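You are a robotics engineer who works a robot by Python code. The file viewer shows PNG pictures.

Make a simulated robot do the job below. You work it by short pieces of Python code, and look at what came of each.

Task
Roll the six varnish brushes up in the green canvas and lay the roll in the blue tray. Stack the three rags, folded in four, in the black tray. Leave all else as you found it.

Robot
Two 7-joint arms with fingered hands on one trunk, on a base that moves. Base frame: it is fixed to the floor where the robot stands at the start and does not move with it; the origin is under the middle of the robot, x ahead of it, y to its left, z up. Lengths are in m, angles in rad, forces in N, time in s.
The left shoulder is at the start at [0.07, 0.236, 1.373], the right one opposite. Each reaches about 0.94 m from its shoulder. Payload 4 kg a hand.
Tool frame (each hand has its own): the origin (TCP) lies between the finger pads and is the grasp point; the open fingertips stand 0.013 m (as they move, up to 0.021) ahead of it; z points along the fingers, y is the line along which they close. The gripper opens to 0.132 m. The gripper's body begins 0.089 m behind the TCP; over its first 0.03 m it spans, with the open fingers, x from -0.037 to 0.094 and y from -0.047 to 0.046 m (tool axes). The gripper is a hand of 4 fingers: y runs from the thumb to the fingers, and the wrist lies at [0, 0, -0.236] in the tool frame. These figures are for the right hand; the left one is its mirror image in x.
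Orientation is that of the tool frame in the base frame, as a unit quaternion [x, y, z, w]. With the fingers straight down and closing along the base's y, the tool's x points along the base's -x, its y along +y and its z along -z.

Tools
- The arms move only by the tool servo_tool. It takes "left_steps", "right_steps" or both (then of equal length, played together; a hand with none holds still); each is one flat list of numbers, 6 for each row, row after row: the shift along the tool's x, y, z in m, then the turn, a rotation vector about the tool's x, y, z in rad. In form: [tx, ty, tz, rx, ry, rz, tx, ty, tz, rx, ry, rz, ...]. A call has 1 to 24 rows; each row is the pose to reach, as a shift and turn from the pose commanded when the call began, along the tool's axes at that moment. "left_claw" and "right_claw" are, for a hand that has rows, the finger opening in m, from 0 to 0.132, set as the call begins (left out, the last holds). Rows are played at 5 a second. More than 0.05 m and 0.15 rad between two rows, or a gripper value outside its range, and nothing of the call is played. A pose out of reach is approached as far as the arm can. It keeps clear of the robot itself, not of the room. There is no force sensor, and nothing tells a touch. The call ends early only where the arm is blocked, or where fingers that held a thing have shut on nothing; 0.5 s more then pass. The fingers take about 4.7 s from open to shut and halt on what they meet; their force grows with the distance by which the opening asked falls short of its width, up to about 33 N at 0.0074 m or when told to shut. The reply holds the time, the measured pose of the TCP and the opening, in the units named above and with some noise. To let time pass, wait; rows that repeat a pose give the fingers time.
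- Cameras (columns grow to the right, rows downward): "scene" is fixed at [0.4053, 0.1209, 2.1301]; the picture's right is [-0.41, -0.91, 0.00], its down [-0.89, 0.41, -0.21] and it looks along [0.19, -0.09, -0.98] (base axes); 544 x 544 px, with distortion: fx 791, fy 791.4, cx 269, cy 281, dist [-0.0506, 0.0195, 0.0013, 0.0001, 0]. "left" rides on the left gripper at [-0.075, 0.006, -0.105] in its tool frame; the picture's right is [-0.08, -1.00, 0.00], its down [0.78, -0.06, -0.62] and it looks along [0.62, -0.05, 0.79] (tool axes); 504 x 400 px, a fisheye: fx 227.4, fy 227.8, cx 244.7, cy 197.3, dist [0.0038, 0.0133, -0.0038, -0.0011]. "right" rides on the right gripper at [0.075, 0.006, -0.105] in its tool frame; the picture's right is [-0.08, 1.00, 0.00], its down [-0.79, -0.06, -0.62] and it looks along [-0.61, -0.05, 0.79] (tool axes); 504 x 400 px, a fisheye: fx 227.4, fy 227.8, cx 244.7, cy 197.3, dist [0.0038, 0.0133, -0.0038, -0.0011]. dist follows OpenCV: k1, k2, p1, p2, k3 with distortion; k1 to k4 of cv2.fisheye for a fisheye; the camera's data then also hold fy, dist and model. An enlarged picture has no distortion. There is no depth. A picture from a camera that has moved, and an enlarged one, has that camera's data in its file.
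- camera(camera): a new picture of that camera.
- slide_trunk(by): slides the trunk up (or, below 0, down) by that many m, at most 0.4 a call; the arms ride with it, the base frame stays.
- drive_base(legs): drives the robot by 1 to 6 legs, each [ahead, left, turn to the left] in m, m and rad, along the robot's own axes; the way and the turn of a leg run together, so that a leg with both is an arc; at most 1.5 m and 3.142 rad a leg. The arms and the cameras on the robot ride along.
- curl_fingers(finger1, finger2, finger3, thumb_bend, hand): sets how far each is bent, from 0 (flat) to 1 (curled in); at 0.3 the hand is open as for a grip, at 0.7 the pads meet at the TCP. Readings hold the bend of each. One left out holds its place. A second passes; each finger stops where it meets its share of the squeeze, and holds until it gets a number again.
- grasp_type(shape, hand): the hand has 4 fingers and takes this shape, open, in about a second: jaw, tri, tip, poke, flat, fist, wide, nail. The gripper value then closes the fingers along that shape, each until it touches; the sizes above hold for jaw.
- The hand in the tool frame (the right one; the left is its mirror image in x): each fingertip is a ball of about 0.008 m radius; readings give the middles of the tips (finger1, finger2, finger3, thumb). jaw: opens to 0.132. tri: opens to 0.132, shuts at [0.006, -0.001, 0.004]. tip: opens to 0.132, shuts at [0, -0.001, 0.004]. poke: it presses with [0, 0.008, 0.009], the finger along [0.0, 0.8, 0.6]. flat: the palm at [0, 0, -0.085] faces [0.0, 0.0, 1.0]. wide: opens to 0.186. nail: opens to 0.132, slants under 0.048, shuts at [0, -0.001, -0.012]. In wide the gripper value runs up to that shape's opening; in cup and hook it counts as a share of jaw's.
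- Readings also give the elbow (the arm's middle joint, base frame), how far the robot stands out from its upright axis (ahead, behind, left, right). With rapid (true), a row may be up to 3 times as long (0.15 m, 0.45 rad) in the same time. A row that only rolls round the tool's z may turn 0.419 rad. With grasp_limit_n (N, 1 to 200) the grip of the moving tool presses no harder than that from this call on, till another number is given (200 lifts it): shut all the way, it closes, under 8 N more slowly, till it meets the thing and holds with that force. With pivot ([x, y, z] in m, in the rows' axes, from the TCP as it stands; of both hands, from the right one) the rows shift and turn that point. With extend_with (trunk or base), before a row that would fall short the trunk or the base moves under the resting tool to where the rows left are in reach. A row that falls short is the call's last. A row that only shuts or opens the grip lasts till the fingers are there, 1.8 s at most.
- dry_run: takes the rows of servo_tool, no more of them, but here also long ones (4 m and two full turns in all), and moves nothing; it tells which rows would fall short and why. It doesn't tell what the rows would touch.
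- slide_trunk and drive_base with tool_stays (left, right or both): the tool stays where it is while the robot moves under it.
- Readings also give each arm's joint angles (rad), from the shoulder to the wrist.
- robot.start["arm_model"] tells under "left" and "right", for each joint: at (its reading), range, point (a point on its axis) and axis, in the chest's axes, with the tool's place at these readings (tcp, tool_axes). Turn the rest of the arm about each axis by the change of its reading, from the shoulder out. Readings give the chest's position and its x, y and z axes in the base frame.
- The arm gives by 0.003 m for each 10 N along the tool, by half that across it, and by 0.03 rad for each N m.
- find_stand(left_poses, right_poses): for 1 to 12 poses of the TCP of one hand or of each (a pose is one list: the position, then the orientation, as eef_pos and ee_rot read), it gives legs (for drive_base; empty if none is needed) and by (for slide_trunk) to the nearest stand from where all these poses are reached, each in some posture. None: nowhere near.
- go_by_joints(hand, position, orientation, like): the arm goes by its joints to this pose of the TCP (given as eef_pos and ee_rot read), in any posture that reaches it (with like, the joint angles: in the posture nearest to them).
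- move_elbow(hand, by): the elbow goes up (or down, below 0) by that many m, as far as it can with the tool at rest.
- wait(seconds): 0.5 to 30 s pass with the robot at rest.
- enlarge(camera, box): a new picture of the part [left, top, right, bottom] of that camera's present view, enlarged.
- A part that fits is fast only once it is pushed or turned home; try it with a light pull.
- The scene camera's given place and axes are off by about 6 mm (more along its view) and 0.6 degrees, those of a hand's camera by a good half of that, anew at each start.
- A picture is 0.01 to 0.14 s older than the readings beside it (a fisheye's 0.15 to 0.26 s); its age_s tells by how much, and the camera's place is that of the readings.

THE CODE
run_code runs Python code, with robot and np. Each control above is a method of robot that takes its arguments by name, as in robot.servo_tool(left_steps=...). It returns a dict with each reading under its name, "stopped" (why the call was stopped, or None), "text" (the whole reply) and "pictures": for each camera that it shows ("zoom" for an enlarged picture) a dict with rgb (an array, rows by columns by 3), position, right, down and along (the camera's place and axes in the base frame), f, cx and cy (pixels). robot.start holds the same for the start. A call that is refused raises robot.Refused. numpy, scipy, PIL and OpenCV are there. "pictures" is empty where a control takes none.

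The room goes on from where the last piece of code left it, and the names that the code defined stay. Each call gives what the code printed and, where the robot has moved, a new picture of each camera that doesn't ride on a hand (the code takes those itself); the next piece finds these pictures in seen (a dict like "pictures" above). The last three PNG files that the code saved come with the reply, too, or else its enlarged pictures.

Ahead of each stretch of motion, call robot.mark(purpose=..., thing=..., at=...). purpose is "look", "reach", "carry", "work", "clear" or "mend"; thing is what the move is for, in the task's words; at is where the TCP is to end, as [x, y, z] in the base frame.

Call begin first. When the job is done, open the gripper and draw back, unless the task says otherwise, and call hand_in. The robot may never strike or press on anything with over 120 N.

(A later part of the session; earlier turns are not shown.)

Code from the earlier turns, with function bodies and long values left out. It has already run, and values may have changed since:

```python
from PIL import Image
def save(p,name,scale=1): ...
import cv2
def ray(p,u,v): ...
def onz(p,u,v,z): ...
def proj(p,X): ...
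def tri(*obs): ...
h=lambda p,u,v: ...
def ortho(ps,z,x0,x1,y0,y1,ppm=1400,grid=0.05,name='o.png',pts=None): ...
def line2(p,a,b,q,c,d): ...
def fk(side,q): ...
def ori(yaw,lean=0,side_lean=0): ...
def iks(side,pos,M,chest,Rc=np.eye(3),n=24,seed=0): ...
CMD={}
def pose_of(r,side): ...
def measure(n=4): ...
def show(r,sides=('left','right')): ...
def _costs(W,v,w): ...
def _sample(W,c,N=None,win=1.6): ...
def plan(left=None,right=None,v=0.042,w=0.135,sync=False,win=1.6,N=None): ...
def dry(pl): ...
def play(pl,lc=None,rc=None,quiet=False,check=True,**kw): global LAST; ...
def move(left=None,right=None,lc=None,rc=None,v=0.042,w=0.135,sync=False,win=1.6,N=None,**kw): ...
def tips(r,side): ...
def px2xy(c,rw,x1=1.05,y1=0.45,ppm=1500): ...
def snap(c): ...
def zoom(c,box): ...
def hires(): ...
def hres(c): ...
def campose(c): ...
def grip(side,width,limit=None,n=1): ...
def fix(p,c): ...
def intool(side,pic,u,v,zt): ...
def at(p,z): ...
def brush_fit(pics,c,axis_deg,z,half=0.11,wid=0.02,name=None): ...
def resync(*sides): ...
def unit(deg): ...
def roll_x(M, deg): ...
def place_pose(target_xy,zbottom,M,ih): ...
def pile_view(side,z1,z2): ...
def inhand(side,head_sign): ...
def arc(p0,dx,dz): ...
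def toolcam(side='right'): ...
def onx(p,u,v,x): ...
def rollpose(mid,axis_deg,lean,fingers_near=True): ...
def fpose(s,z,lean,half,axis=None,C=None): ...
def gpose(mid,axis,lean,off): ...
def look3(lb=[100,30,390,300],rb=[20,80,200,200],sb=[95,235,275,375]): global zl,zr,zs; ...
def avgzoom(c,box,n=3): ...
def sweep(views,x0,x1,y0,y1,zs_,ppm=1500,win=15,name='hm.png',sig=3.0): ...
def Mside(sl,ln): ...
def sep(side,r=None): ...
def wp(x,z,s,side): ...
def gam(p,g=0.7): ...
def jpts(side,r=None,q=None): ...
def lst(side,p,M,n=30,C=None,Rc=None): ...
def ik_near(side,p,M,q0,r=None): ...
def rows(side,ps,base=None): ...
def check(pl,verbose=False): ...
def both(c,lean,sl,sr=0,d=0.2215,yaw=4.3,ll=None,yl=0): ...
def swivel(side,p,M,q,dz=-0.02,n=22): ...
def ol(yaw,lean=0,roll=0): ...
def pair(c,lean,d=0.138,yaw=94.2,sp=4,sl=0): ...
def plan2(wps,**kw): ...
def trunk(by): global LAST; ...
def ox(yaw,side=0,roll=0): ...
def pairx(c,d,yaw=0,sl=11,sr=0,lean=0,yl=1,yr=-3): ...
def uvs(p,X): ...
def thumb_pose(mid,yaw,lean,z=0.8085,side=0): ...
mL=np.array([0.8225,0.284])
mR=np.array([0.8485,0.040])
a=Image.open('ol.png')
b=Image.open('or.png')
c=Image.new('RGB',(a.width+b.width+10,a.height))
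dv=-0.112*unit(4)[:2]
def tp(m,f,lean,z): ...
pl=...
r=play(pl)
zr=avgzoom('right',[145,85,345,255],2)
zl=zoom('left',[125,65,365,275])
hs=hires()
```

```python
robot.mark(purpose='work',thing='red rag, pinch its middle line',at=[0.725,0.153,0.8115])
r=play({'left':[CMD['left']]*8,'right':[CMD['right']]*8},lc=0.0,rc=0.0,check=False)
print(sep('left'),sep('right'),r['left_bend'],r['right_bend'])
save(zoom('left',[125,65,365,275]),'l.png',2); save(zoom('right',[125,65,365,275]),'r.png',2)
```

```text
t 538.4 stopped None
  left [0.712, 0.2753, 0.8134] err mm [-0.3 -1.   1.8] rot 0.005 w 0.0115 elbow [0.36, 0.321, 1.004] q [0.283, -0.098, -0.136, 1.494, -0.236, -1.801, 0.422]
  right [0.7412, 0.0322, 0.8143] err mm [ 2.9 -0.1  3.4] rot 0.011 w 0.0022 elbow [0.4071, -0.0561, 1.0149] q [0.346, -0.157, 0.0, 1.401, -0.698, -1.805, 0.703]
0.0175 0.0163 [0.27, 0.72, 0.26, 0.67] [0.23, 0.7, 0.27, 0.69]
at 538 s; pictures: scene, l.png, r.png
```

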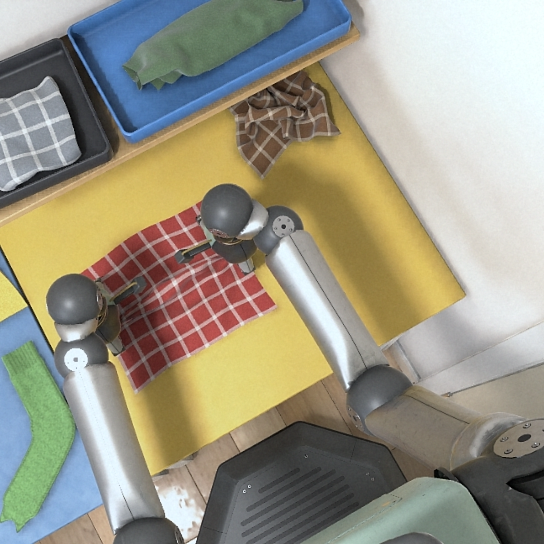

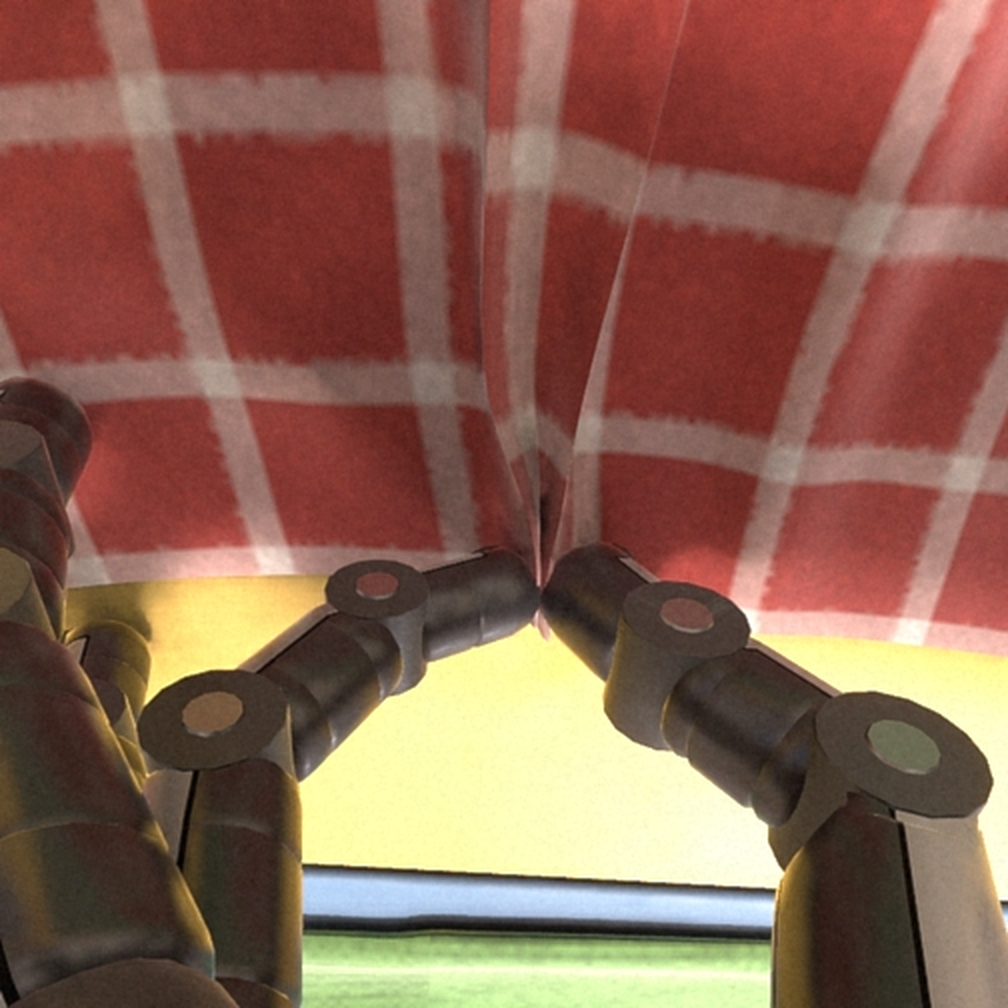

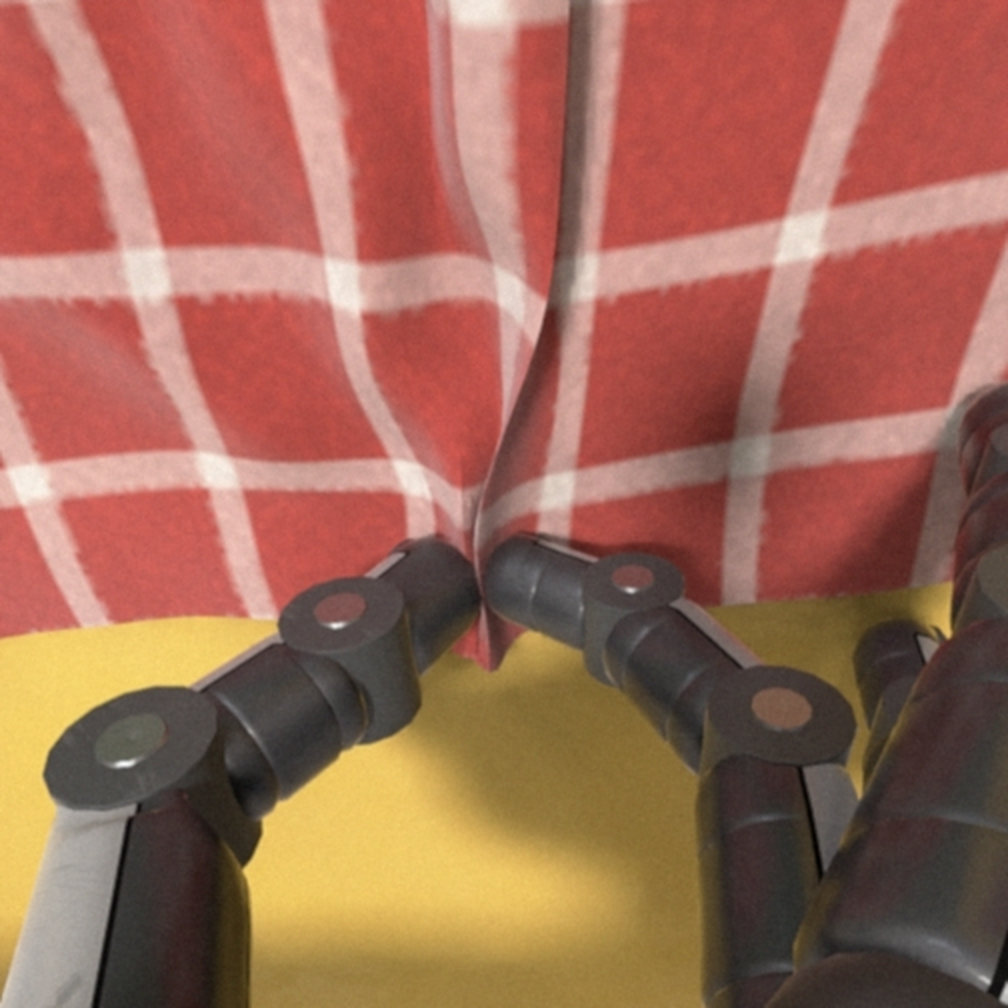

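```python
robot.mark(purpose='work',thing='red rag, first fold',at=[0.725,0.153,0.9415])
r=trunk(0.13); print(sep('left'),sep('right'))
save(snap('left'),'l.png',2); save(snap('right'),'r.png',2); save(zoom('scene',[40,160,300,420]),'s.png',2)
```

```text
dz 0.1296 None
t 540.6 stopped None
  left [0.712, 0.2753, 0.9407] err mm [-0.3 -1.  -0.9] rot 0.004 w 0.0109 elbow [0.3581, 0.3221, 1.1329] q [0.278, -0.093, -0.145, 1.497, -0.218, -1.798, 0.412]
  right [0.74, 0.0315, 0.9395] err mm [ 1.7 -0.8 -1.4] rot 0.005 w 0.002 elbow [0.408, -0.0549, 1.145] q [0.347, -0.161, 0.017, 1.388, -0.754, -1.805, 0.745]
0.0175 0.0159
at 542 s; pictures: scene, l.png, r.png, s.png
```

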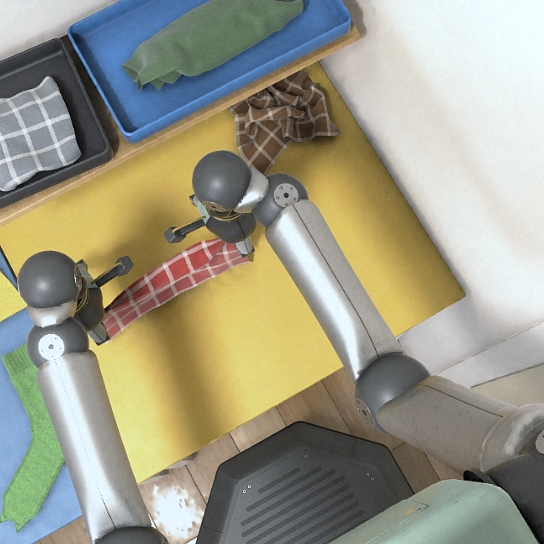

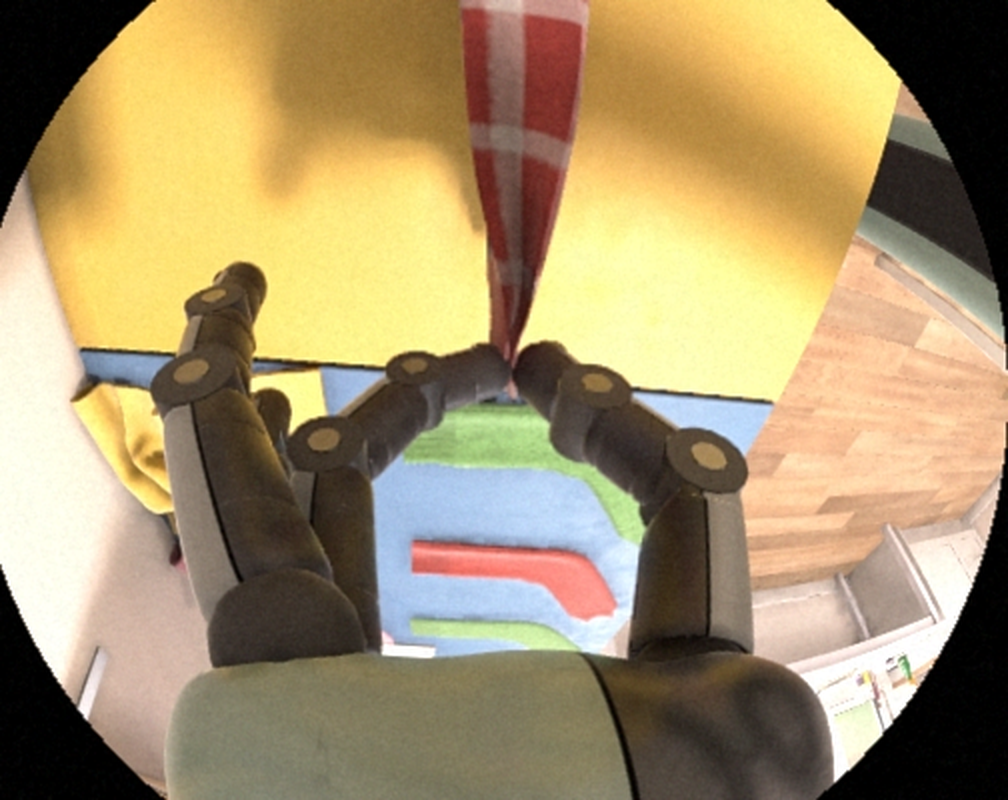

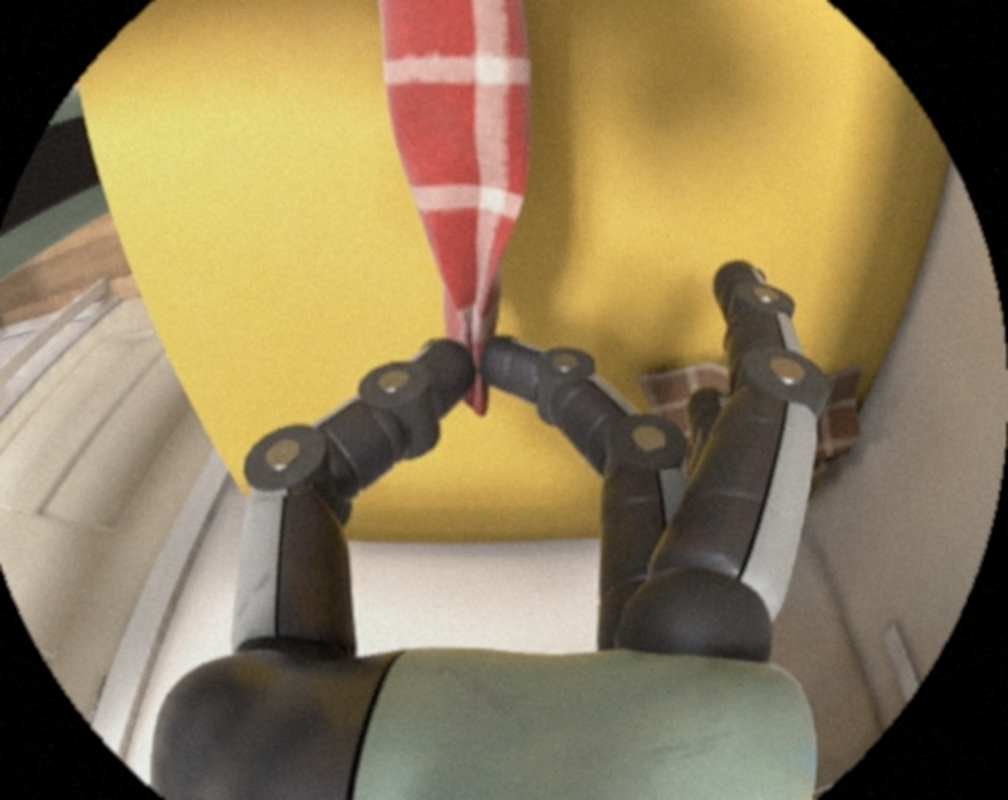

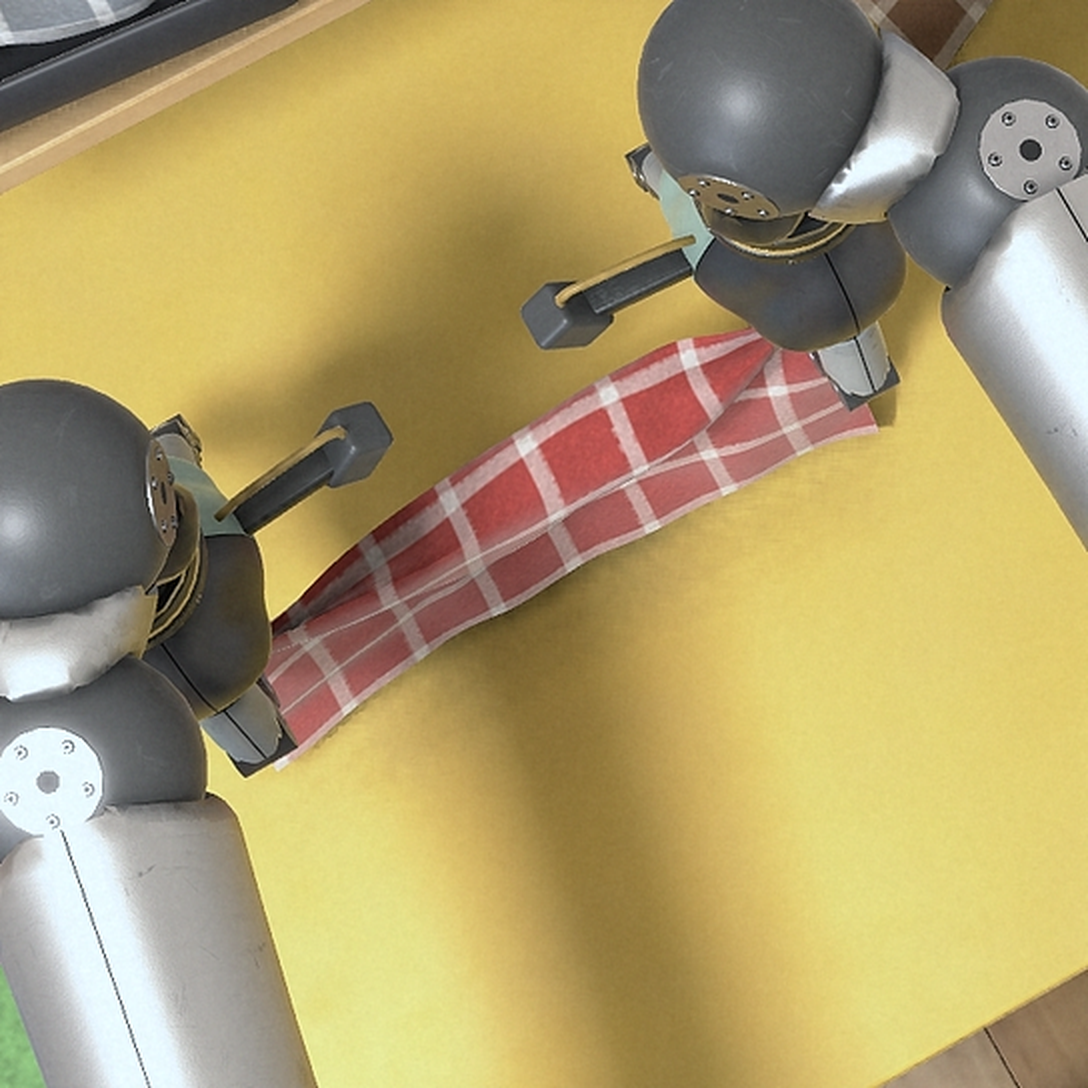

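```python
c0=(CMD['left'][0]+CMD['right'][0])/2; dd=CMD['left'][0]-CMD['right'][0]; d0=np.linalg.norm(dd[:2]); yw=np.degrees(np.arctan2(dd[1],dd[0]))-90; print(c0,d0,yw)
def pxr(s,z,lean): 
    c=c0-s*unit(yw); c[2]=z
    return pairx(c,d0-0.001,yw,0,0,lean,6-yw,6-yw)
robot.mark(purpose='work',thing='red rag, first fold',at=list(np.round(c0-0.14*unit(yw)-[0,0,0.115],3)))
pl=plan2([(pxr(0.012,0.932,3),0.014),(pxr(0.068,0.908,10),0.026),(pxr(0.113,0.868,13),0.022),(pxr(0.138,0.826,12),0.016)])
print({k:tuple(map(float,v)) for k,v in check(pl,False).items()})
r=play(pl); print(sep('left'),sep('right'))
hs=hires(); ortho(hs,0.805,0.52,0.78,-0.04,0.32,ppm=2900,grid=0.02,name='o.png')
save(snap('left'),'l.png',2); save(snap('right'),'r.png',2)
```

```text
[0.7253 0.1543 0.9413] 0.24538133588355895 6.082336693282059
{'left': (0.0, 0.23, 0.32), 'right': (0.0, 0.22, -0.21)}
t 544.7 stopped None
  left [0.575, 0.26, 0.8258] err mm [-0.1 -1.2 -0.2] rot 0.005 w 0.009 elbow [0.2071, 0.4131, 1.115] q [-0.136, 0.234, -0.506, 1.735, -0.089, -1.325, 0.674]
  right [0.602, 0.0174, 0.8252] err mm [ 1.  -0.8 -0.8] rot 0.005 w 0.002 elbow [0.288, -0.213, 1.121] q [-0.035, 0.319, -0.529, 1.696, -0.532, -1.274, 1.084]
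0.0173 0.0158
at 545 s; pictures: scene, o.png, l.png, r.png
```

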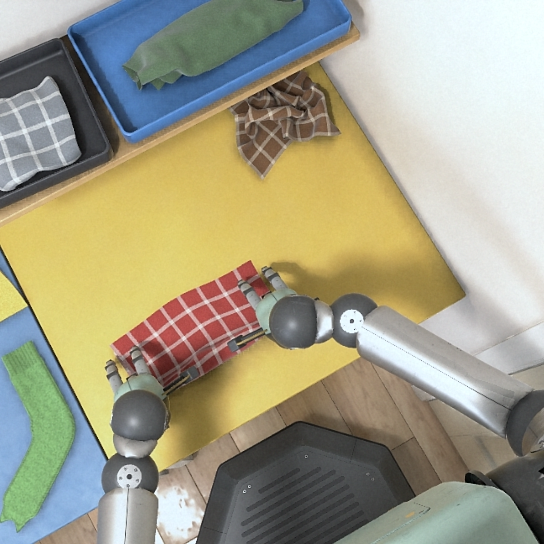

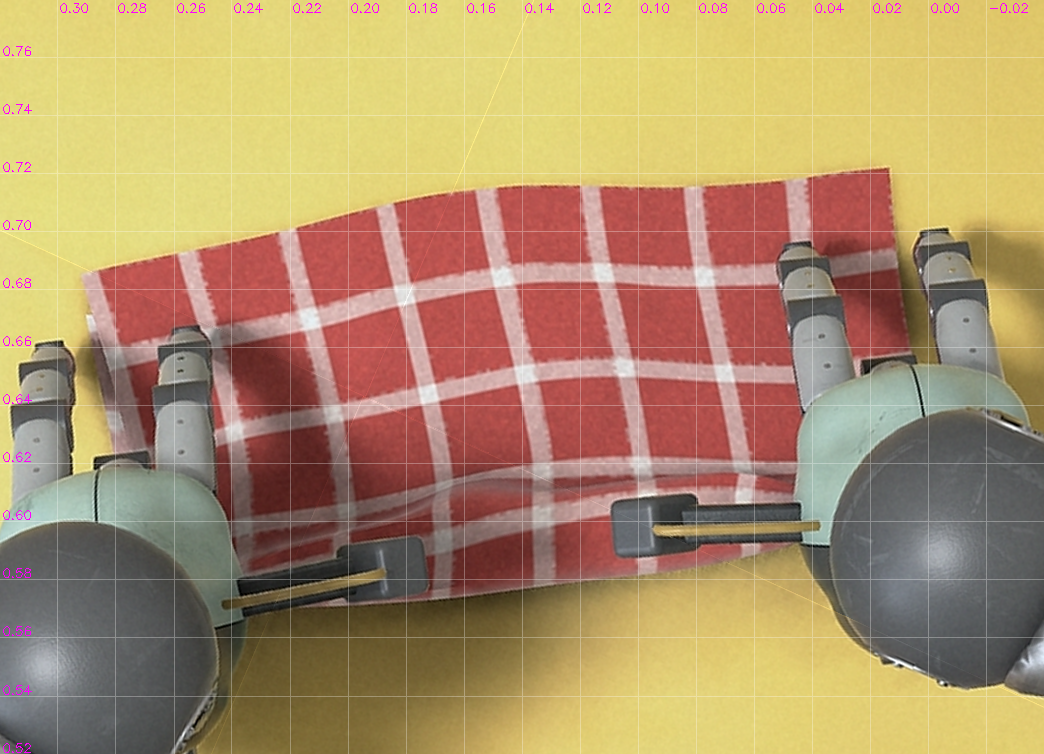

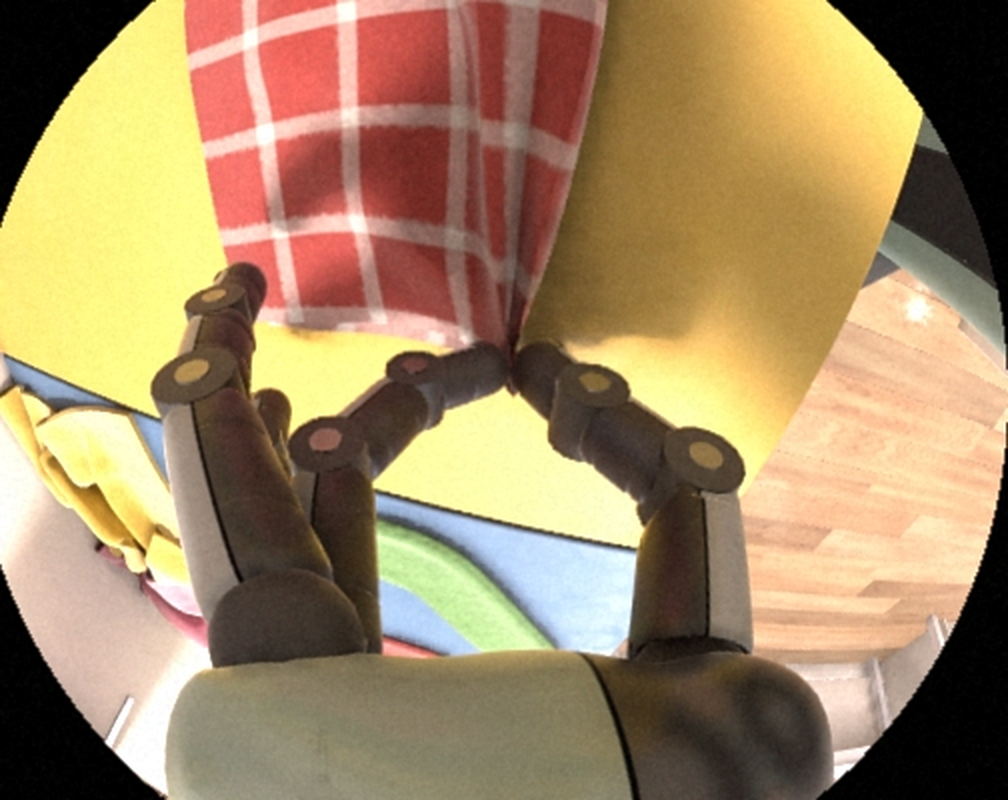

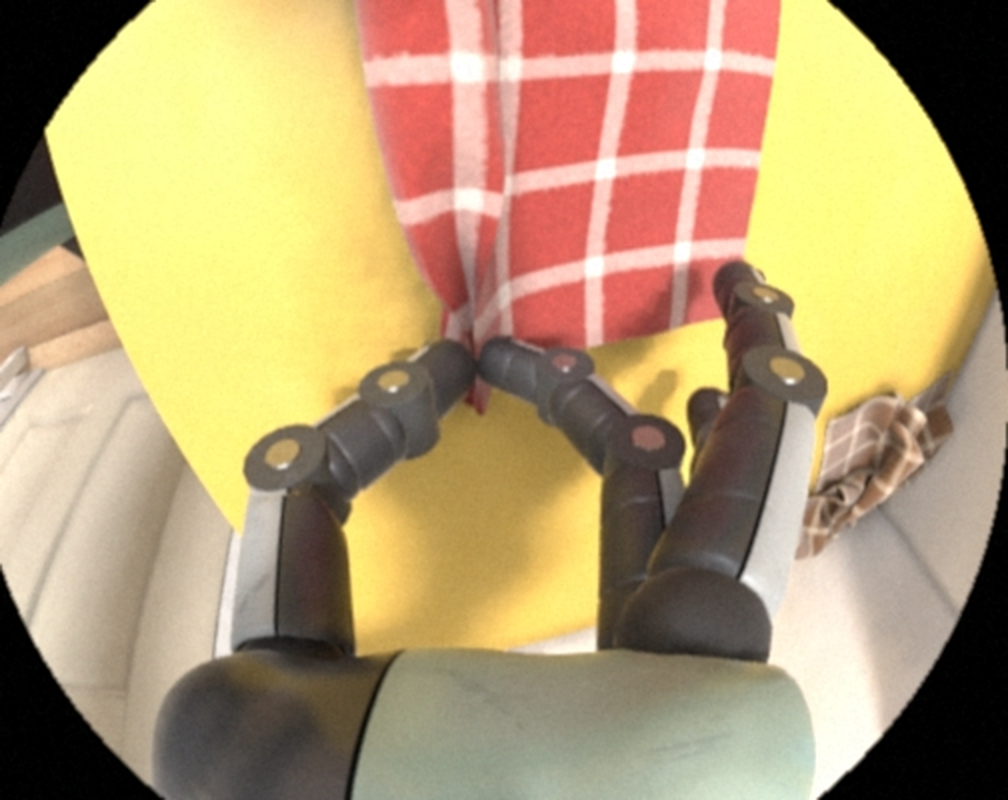

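```python
robot.mark(purpose='clear',thing='red rag, folded in two',at=[0.63,0.20,0.89])
pL=CMD['left'][0]; pR=CMD['right'][0]
pl=plan(left=[(pL+[0,0,0.002],None,0.001,3),(pL+[0,0.002,0.035],None,0.012),((0.60,0.235,0.895),ol(75,4),0.03)],
        right=[(pR+[0,0,0.002],None,0.001,3),(pR+[0,-0.002,0.035],None,0.012),((0.70,-0.05,0.90),ol(-65,10),0.03)])
print({k:tuple(map(float,v)) for k,v in check(pl,False).items()})
r=play(pl,lc=0.064,rc=0.04)
hs=hires(); ortho(hs,0.805,0.52,0.78,-0.04,0.32,ppm=2900,grid=0.02,name='o.png')
pl_=snap('left'); ortho(pl_,0.805,0.52,0.78,-0.04,0.32,ppm=2900,grid=0.02,name='o2.png'); save(snap('right'),'r.png',2)
```

```text
{'left': (0.0, 0.35, 0.36), 'right': (0.0, 0.34, -0.21)}
t 549.2 stopped None
  left [0.5998, 0.2336, 0.8948] err mm [-0.2 -1.4 -0.2] rot 0.002 w 0.0638 elbow [0.249, 0.359, 1.109] q [-0.024, 0.068, -0.51, 1.775, 0.428, -1.66, 1.325]
  right [0.7011, -0.0508, 0.8995] err mm [ 1.1 -0.8 -0.5] rot 0.005 w 0.0412 elbow [0.306, -0.095, 1.111] q [0.03, -0.068, 0.049, 1.693, -0.232, -1.559, 1.393]
at 549 s; pictures: scene, o.png, o2.png, r.png
```

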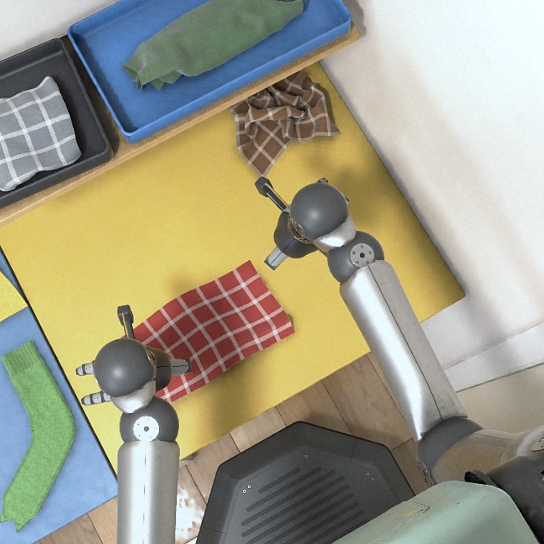

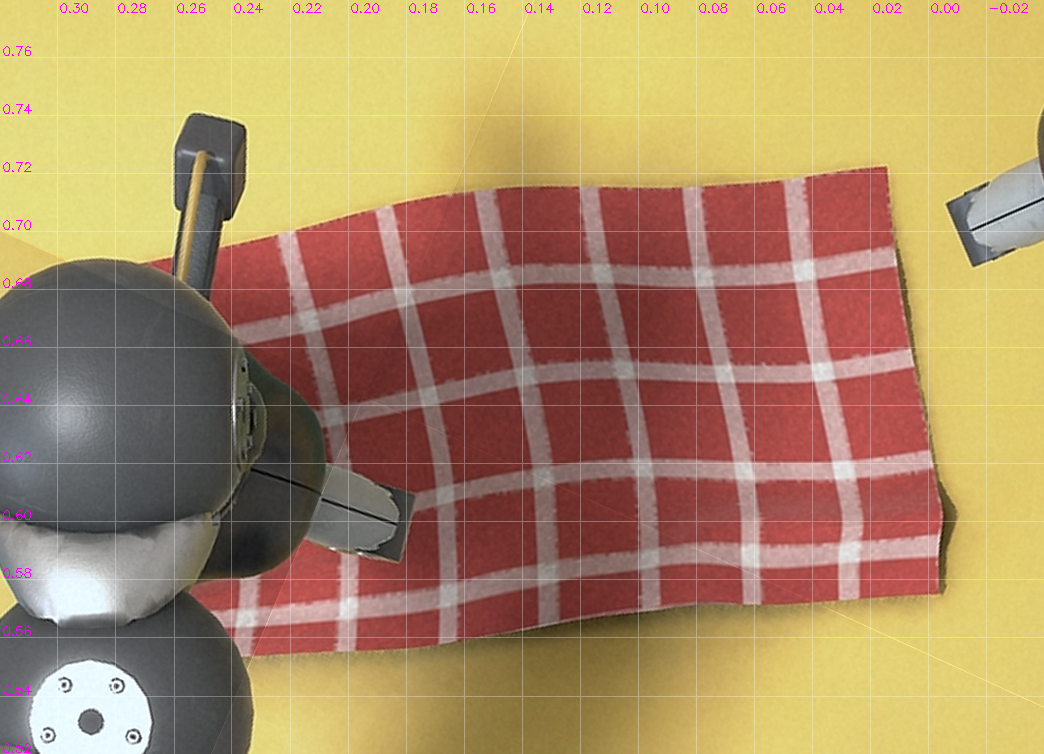

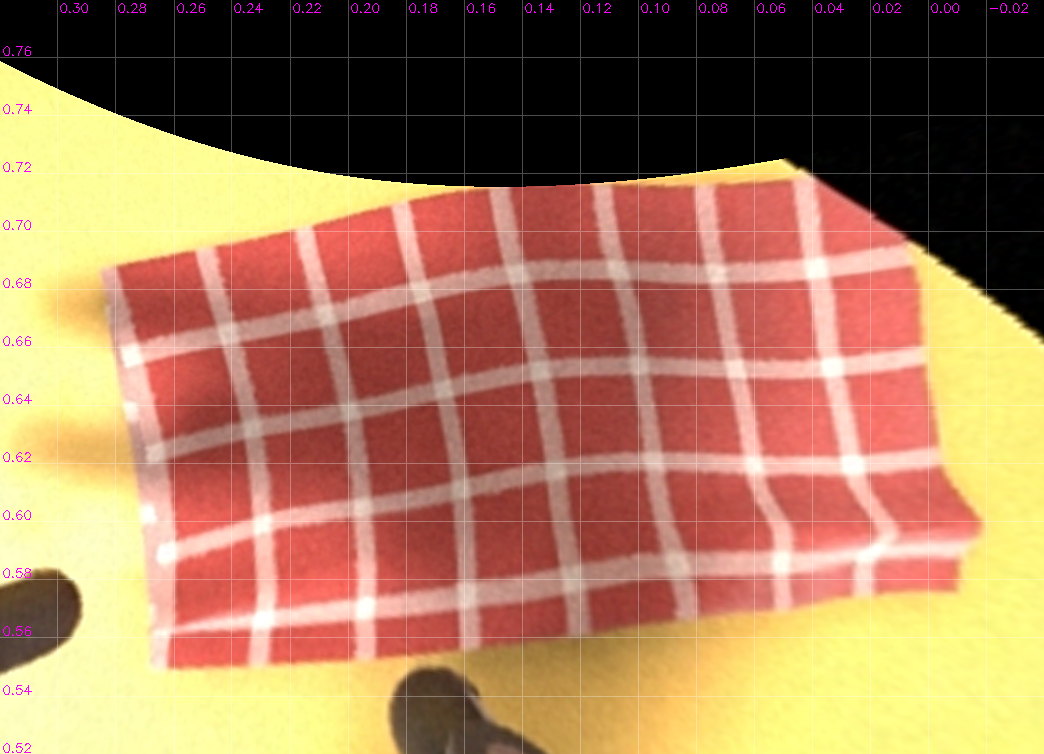

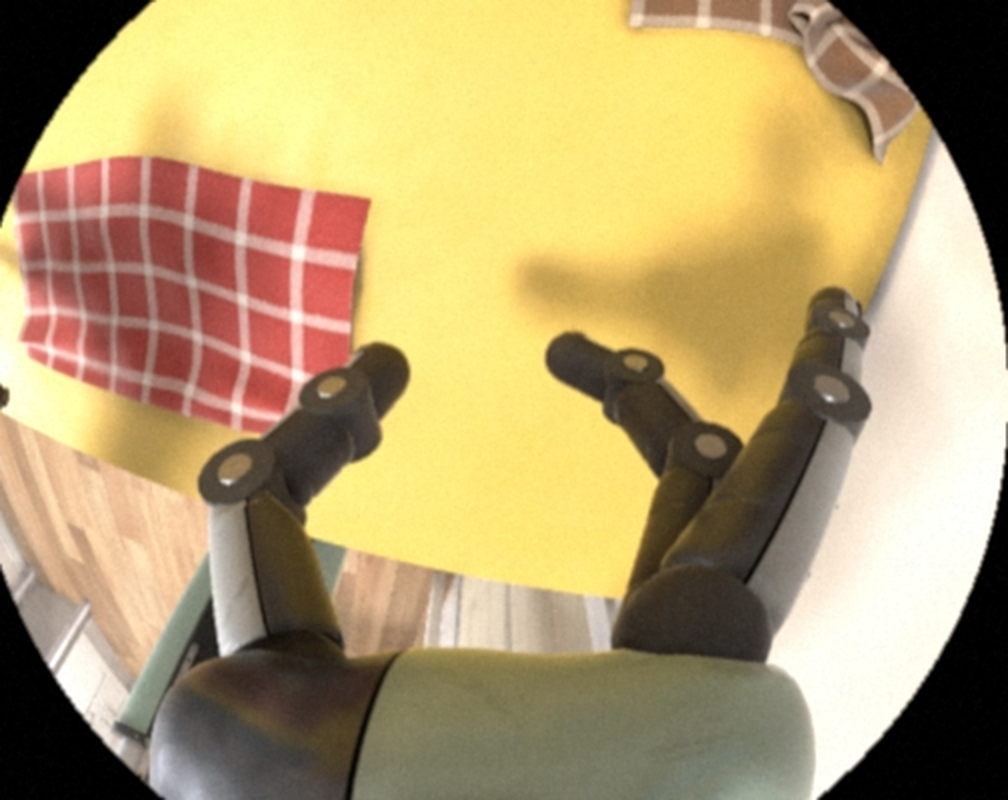

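```python
robot.mark(purpose='reach',thing='red rag, middle of the strip',at=[0.622,0.139,0.812])
M=ol(98,3,0.5)
pl=plan(left=[((0.618,0.155,0.875),ol(95,3,0.5)),((0.622,0.139,0.835),M,0.02)])
r=play(pl); 
pl_=snap('left'); zl=zoom('left',[125,65,365,275]); ortho([pl_,zl],0.804,0.54,0.74,0.02,0.26,ppm=4000,grid=0.01,name='o.png',pts=list(tips(r,'left')[[1,3]])+[tips(r,'left')[[1,3]].mean(0)])
t=tips(r,'left'); print(t.round(4)); 
img=zl['rgb'].copy()
for q in t[[1,3]]:
    u,v=proj(zl,q); cv2.circle(img,(int(u),int(v)),3,(0,255,0),-1)
Image.fromarray(img).resize((1008,1008)).save('l.png')
```

```text
t 551.5 stopped None
  left [0.6219, 0.1384, 0.8348] err mm [-0.1 -0.6 -0.2] rot 0.004 w 0.0638 elbow [0.2979, 0.2919, 1.119] q [0.108, -0.124, -0.651, 1.367, 0.607, -1.466, 1.689]
[[0.6303 0.2432 0.8471]
 [0.6162 0.1771 0.8292]
 [0.5841 0.2353 0.8429]
 [0.6279 0.0981 0.8311]]
at 552 s; pictures: scene, o.png, l.png
```

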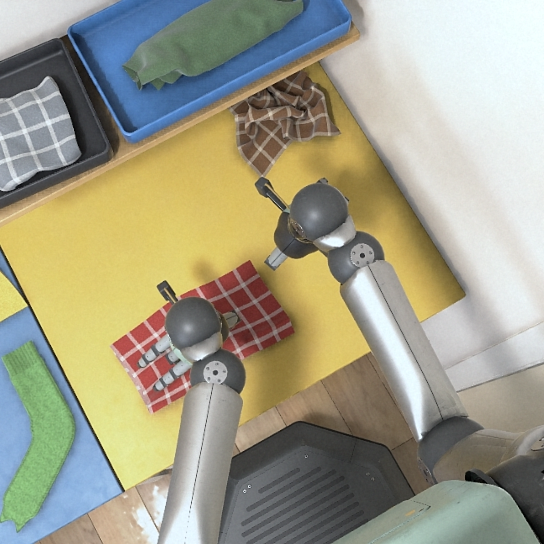

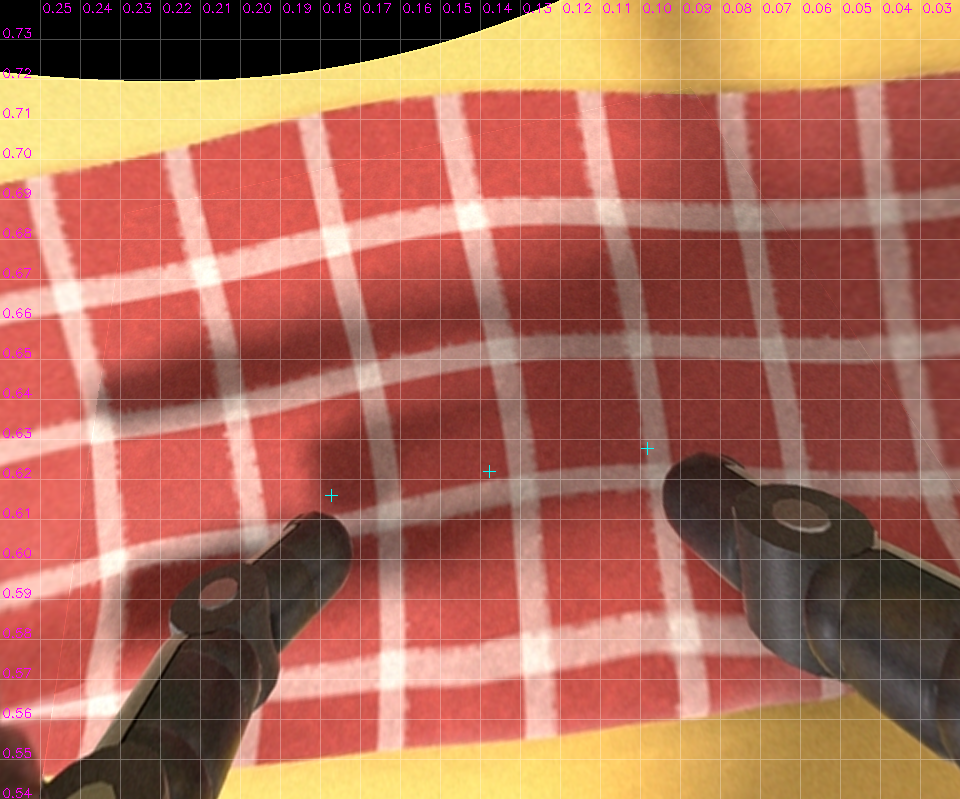

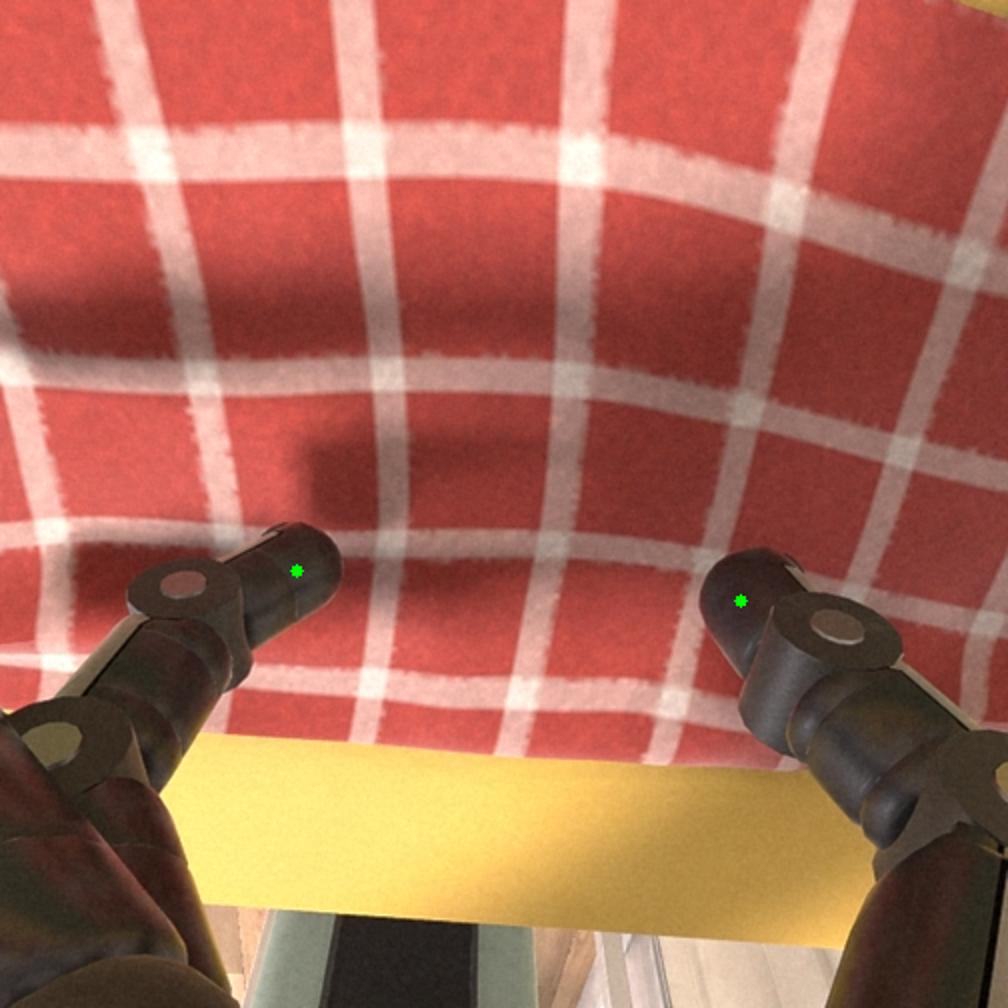

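```python
r=move(left=[((0.622,0.1415,0.812),M,0.011)],win=1.2); print(tips(r,'left').round(4))
r=play({'left':[CMD['left']]*10},lc=0.0,check=False)
print(sep('left'),r['left_bend'],tips(r,'left').round(3))
save(snap('left'),'l.png',2); save(zoom('right',[0,20,240,260]),'r.png',2)
```

```text
t 552.6 stopped None
  left [0.6217, 0.1406, 0.8149] err mm [-0.3 -0.9  2.9] rot 0.006 w 0.0644 elbow [0.2958, 0.292, 1.12] q [0.103, -0.129, -0.613, 1.312, 0.483, -1.408, 1.782]
[[0.6301 0.2454 0.8276]
 [0.6166 0.181  0.8097]
 [0.5839 0.2375 0.8233]
 [0.6277 0.1003 0.8111]]
t 559.4 stopped None
  left [0.6229, 0.1402, 0.8135] err mm [ 0.9 -1.3  1.5] rot 0.003 w 0.0073 elbow [0.2961, 0.2912, 1.1201] q [0.101, -0.133, -0.606, 1.309, 0.478, -1.401, 1.778]
0.0165 [0.26, 0.65, 0.23, 0.7] [[0.635 0.221 0.811]
 [0.621 0.157 0.81 ]
 [0.589 0.217 0.808]
 [0.623 0.141 0.812]]
at 559 s; pictures: scene, l.png, r.png
```

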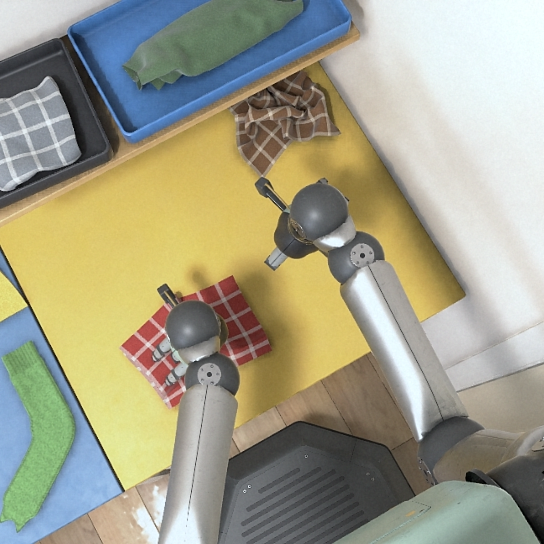

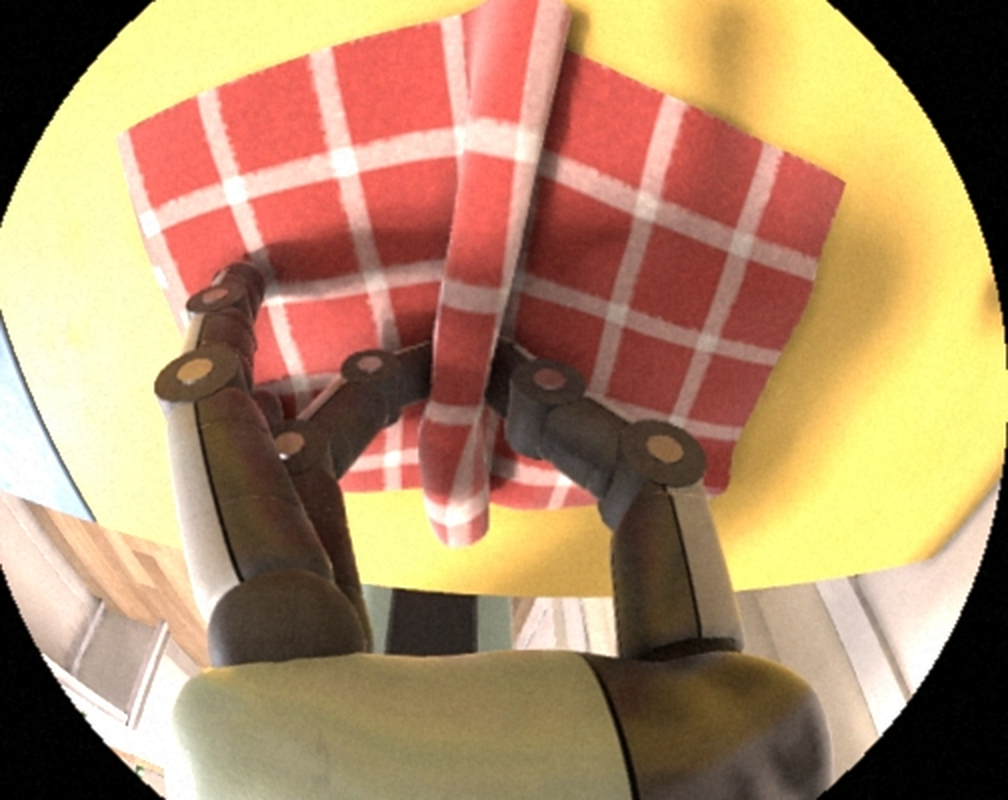

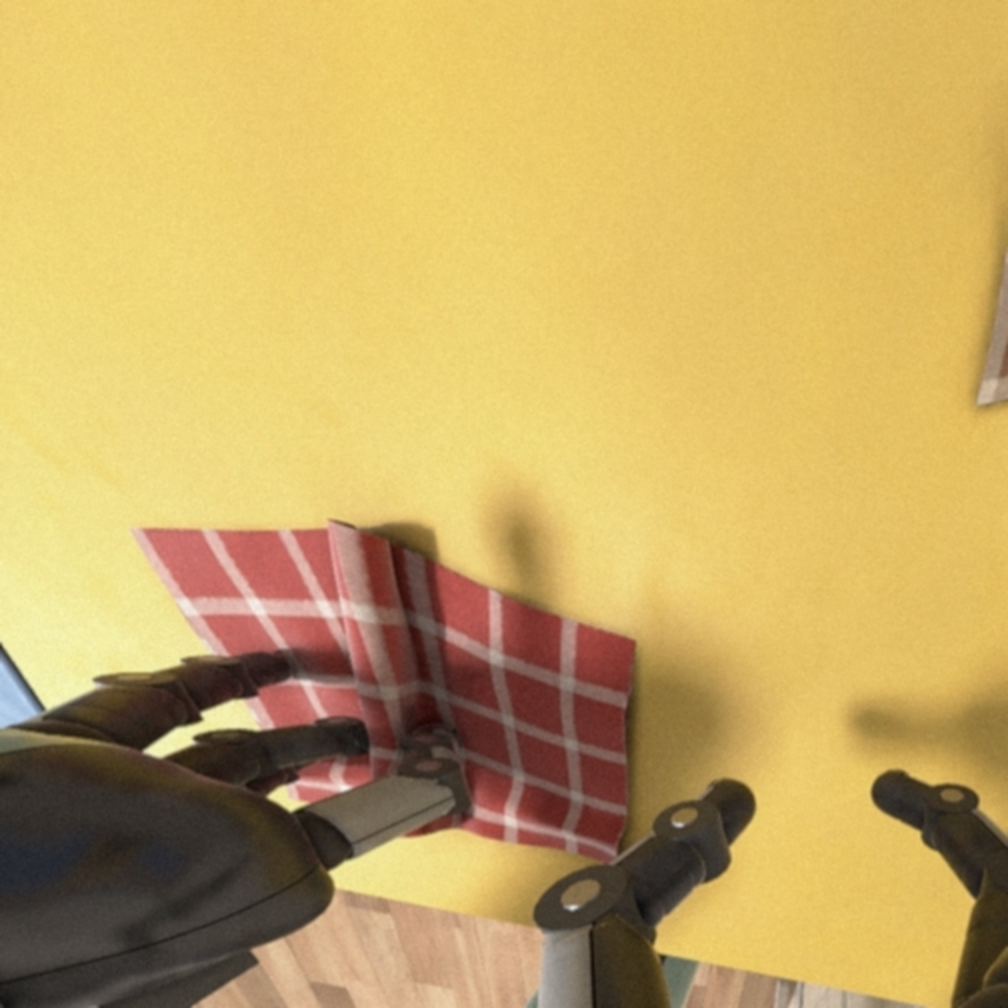

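```python
robot.mark(purpose='carry',thing='red rag, folded in four',at=[0.665,0.19,0.99])
pl=plan(left=[((0.622,0.1415,0.85),None,0.012),((0.635,0.155,0.93),ol(96,8,0),0.025),((0.665,0.19,0.99),ol(82,17,0),0.025)])
r=play(pl); print(sep('left'))
save(snap('left'),'l.png',2); save(snap('right'),'r.png',2); save(zoom('scene',[60,220,280,440]),'s.png',2)
```

```text
t 562.4 stopped None
  left [0.6647, 0.1899, 0.9892] err mm [-0.3 -0.1 -0.8] rot 0.003 w 0.0073 elbow [0.3059, 0.378, 1.1179] q [0.154, 0.126, -0.7, 1.892, 0.492, -1.679, 1.587]
0.0165
at 564 s; pictures: scene, l.png, r.png, s.png
```

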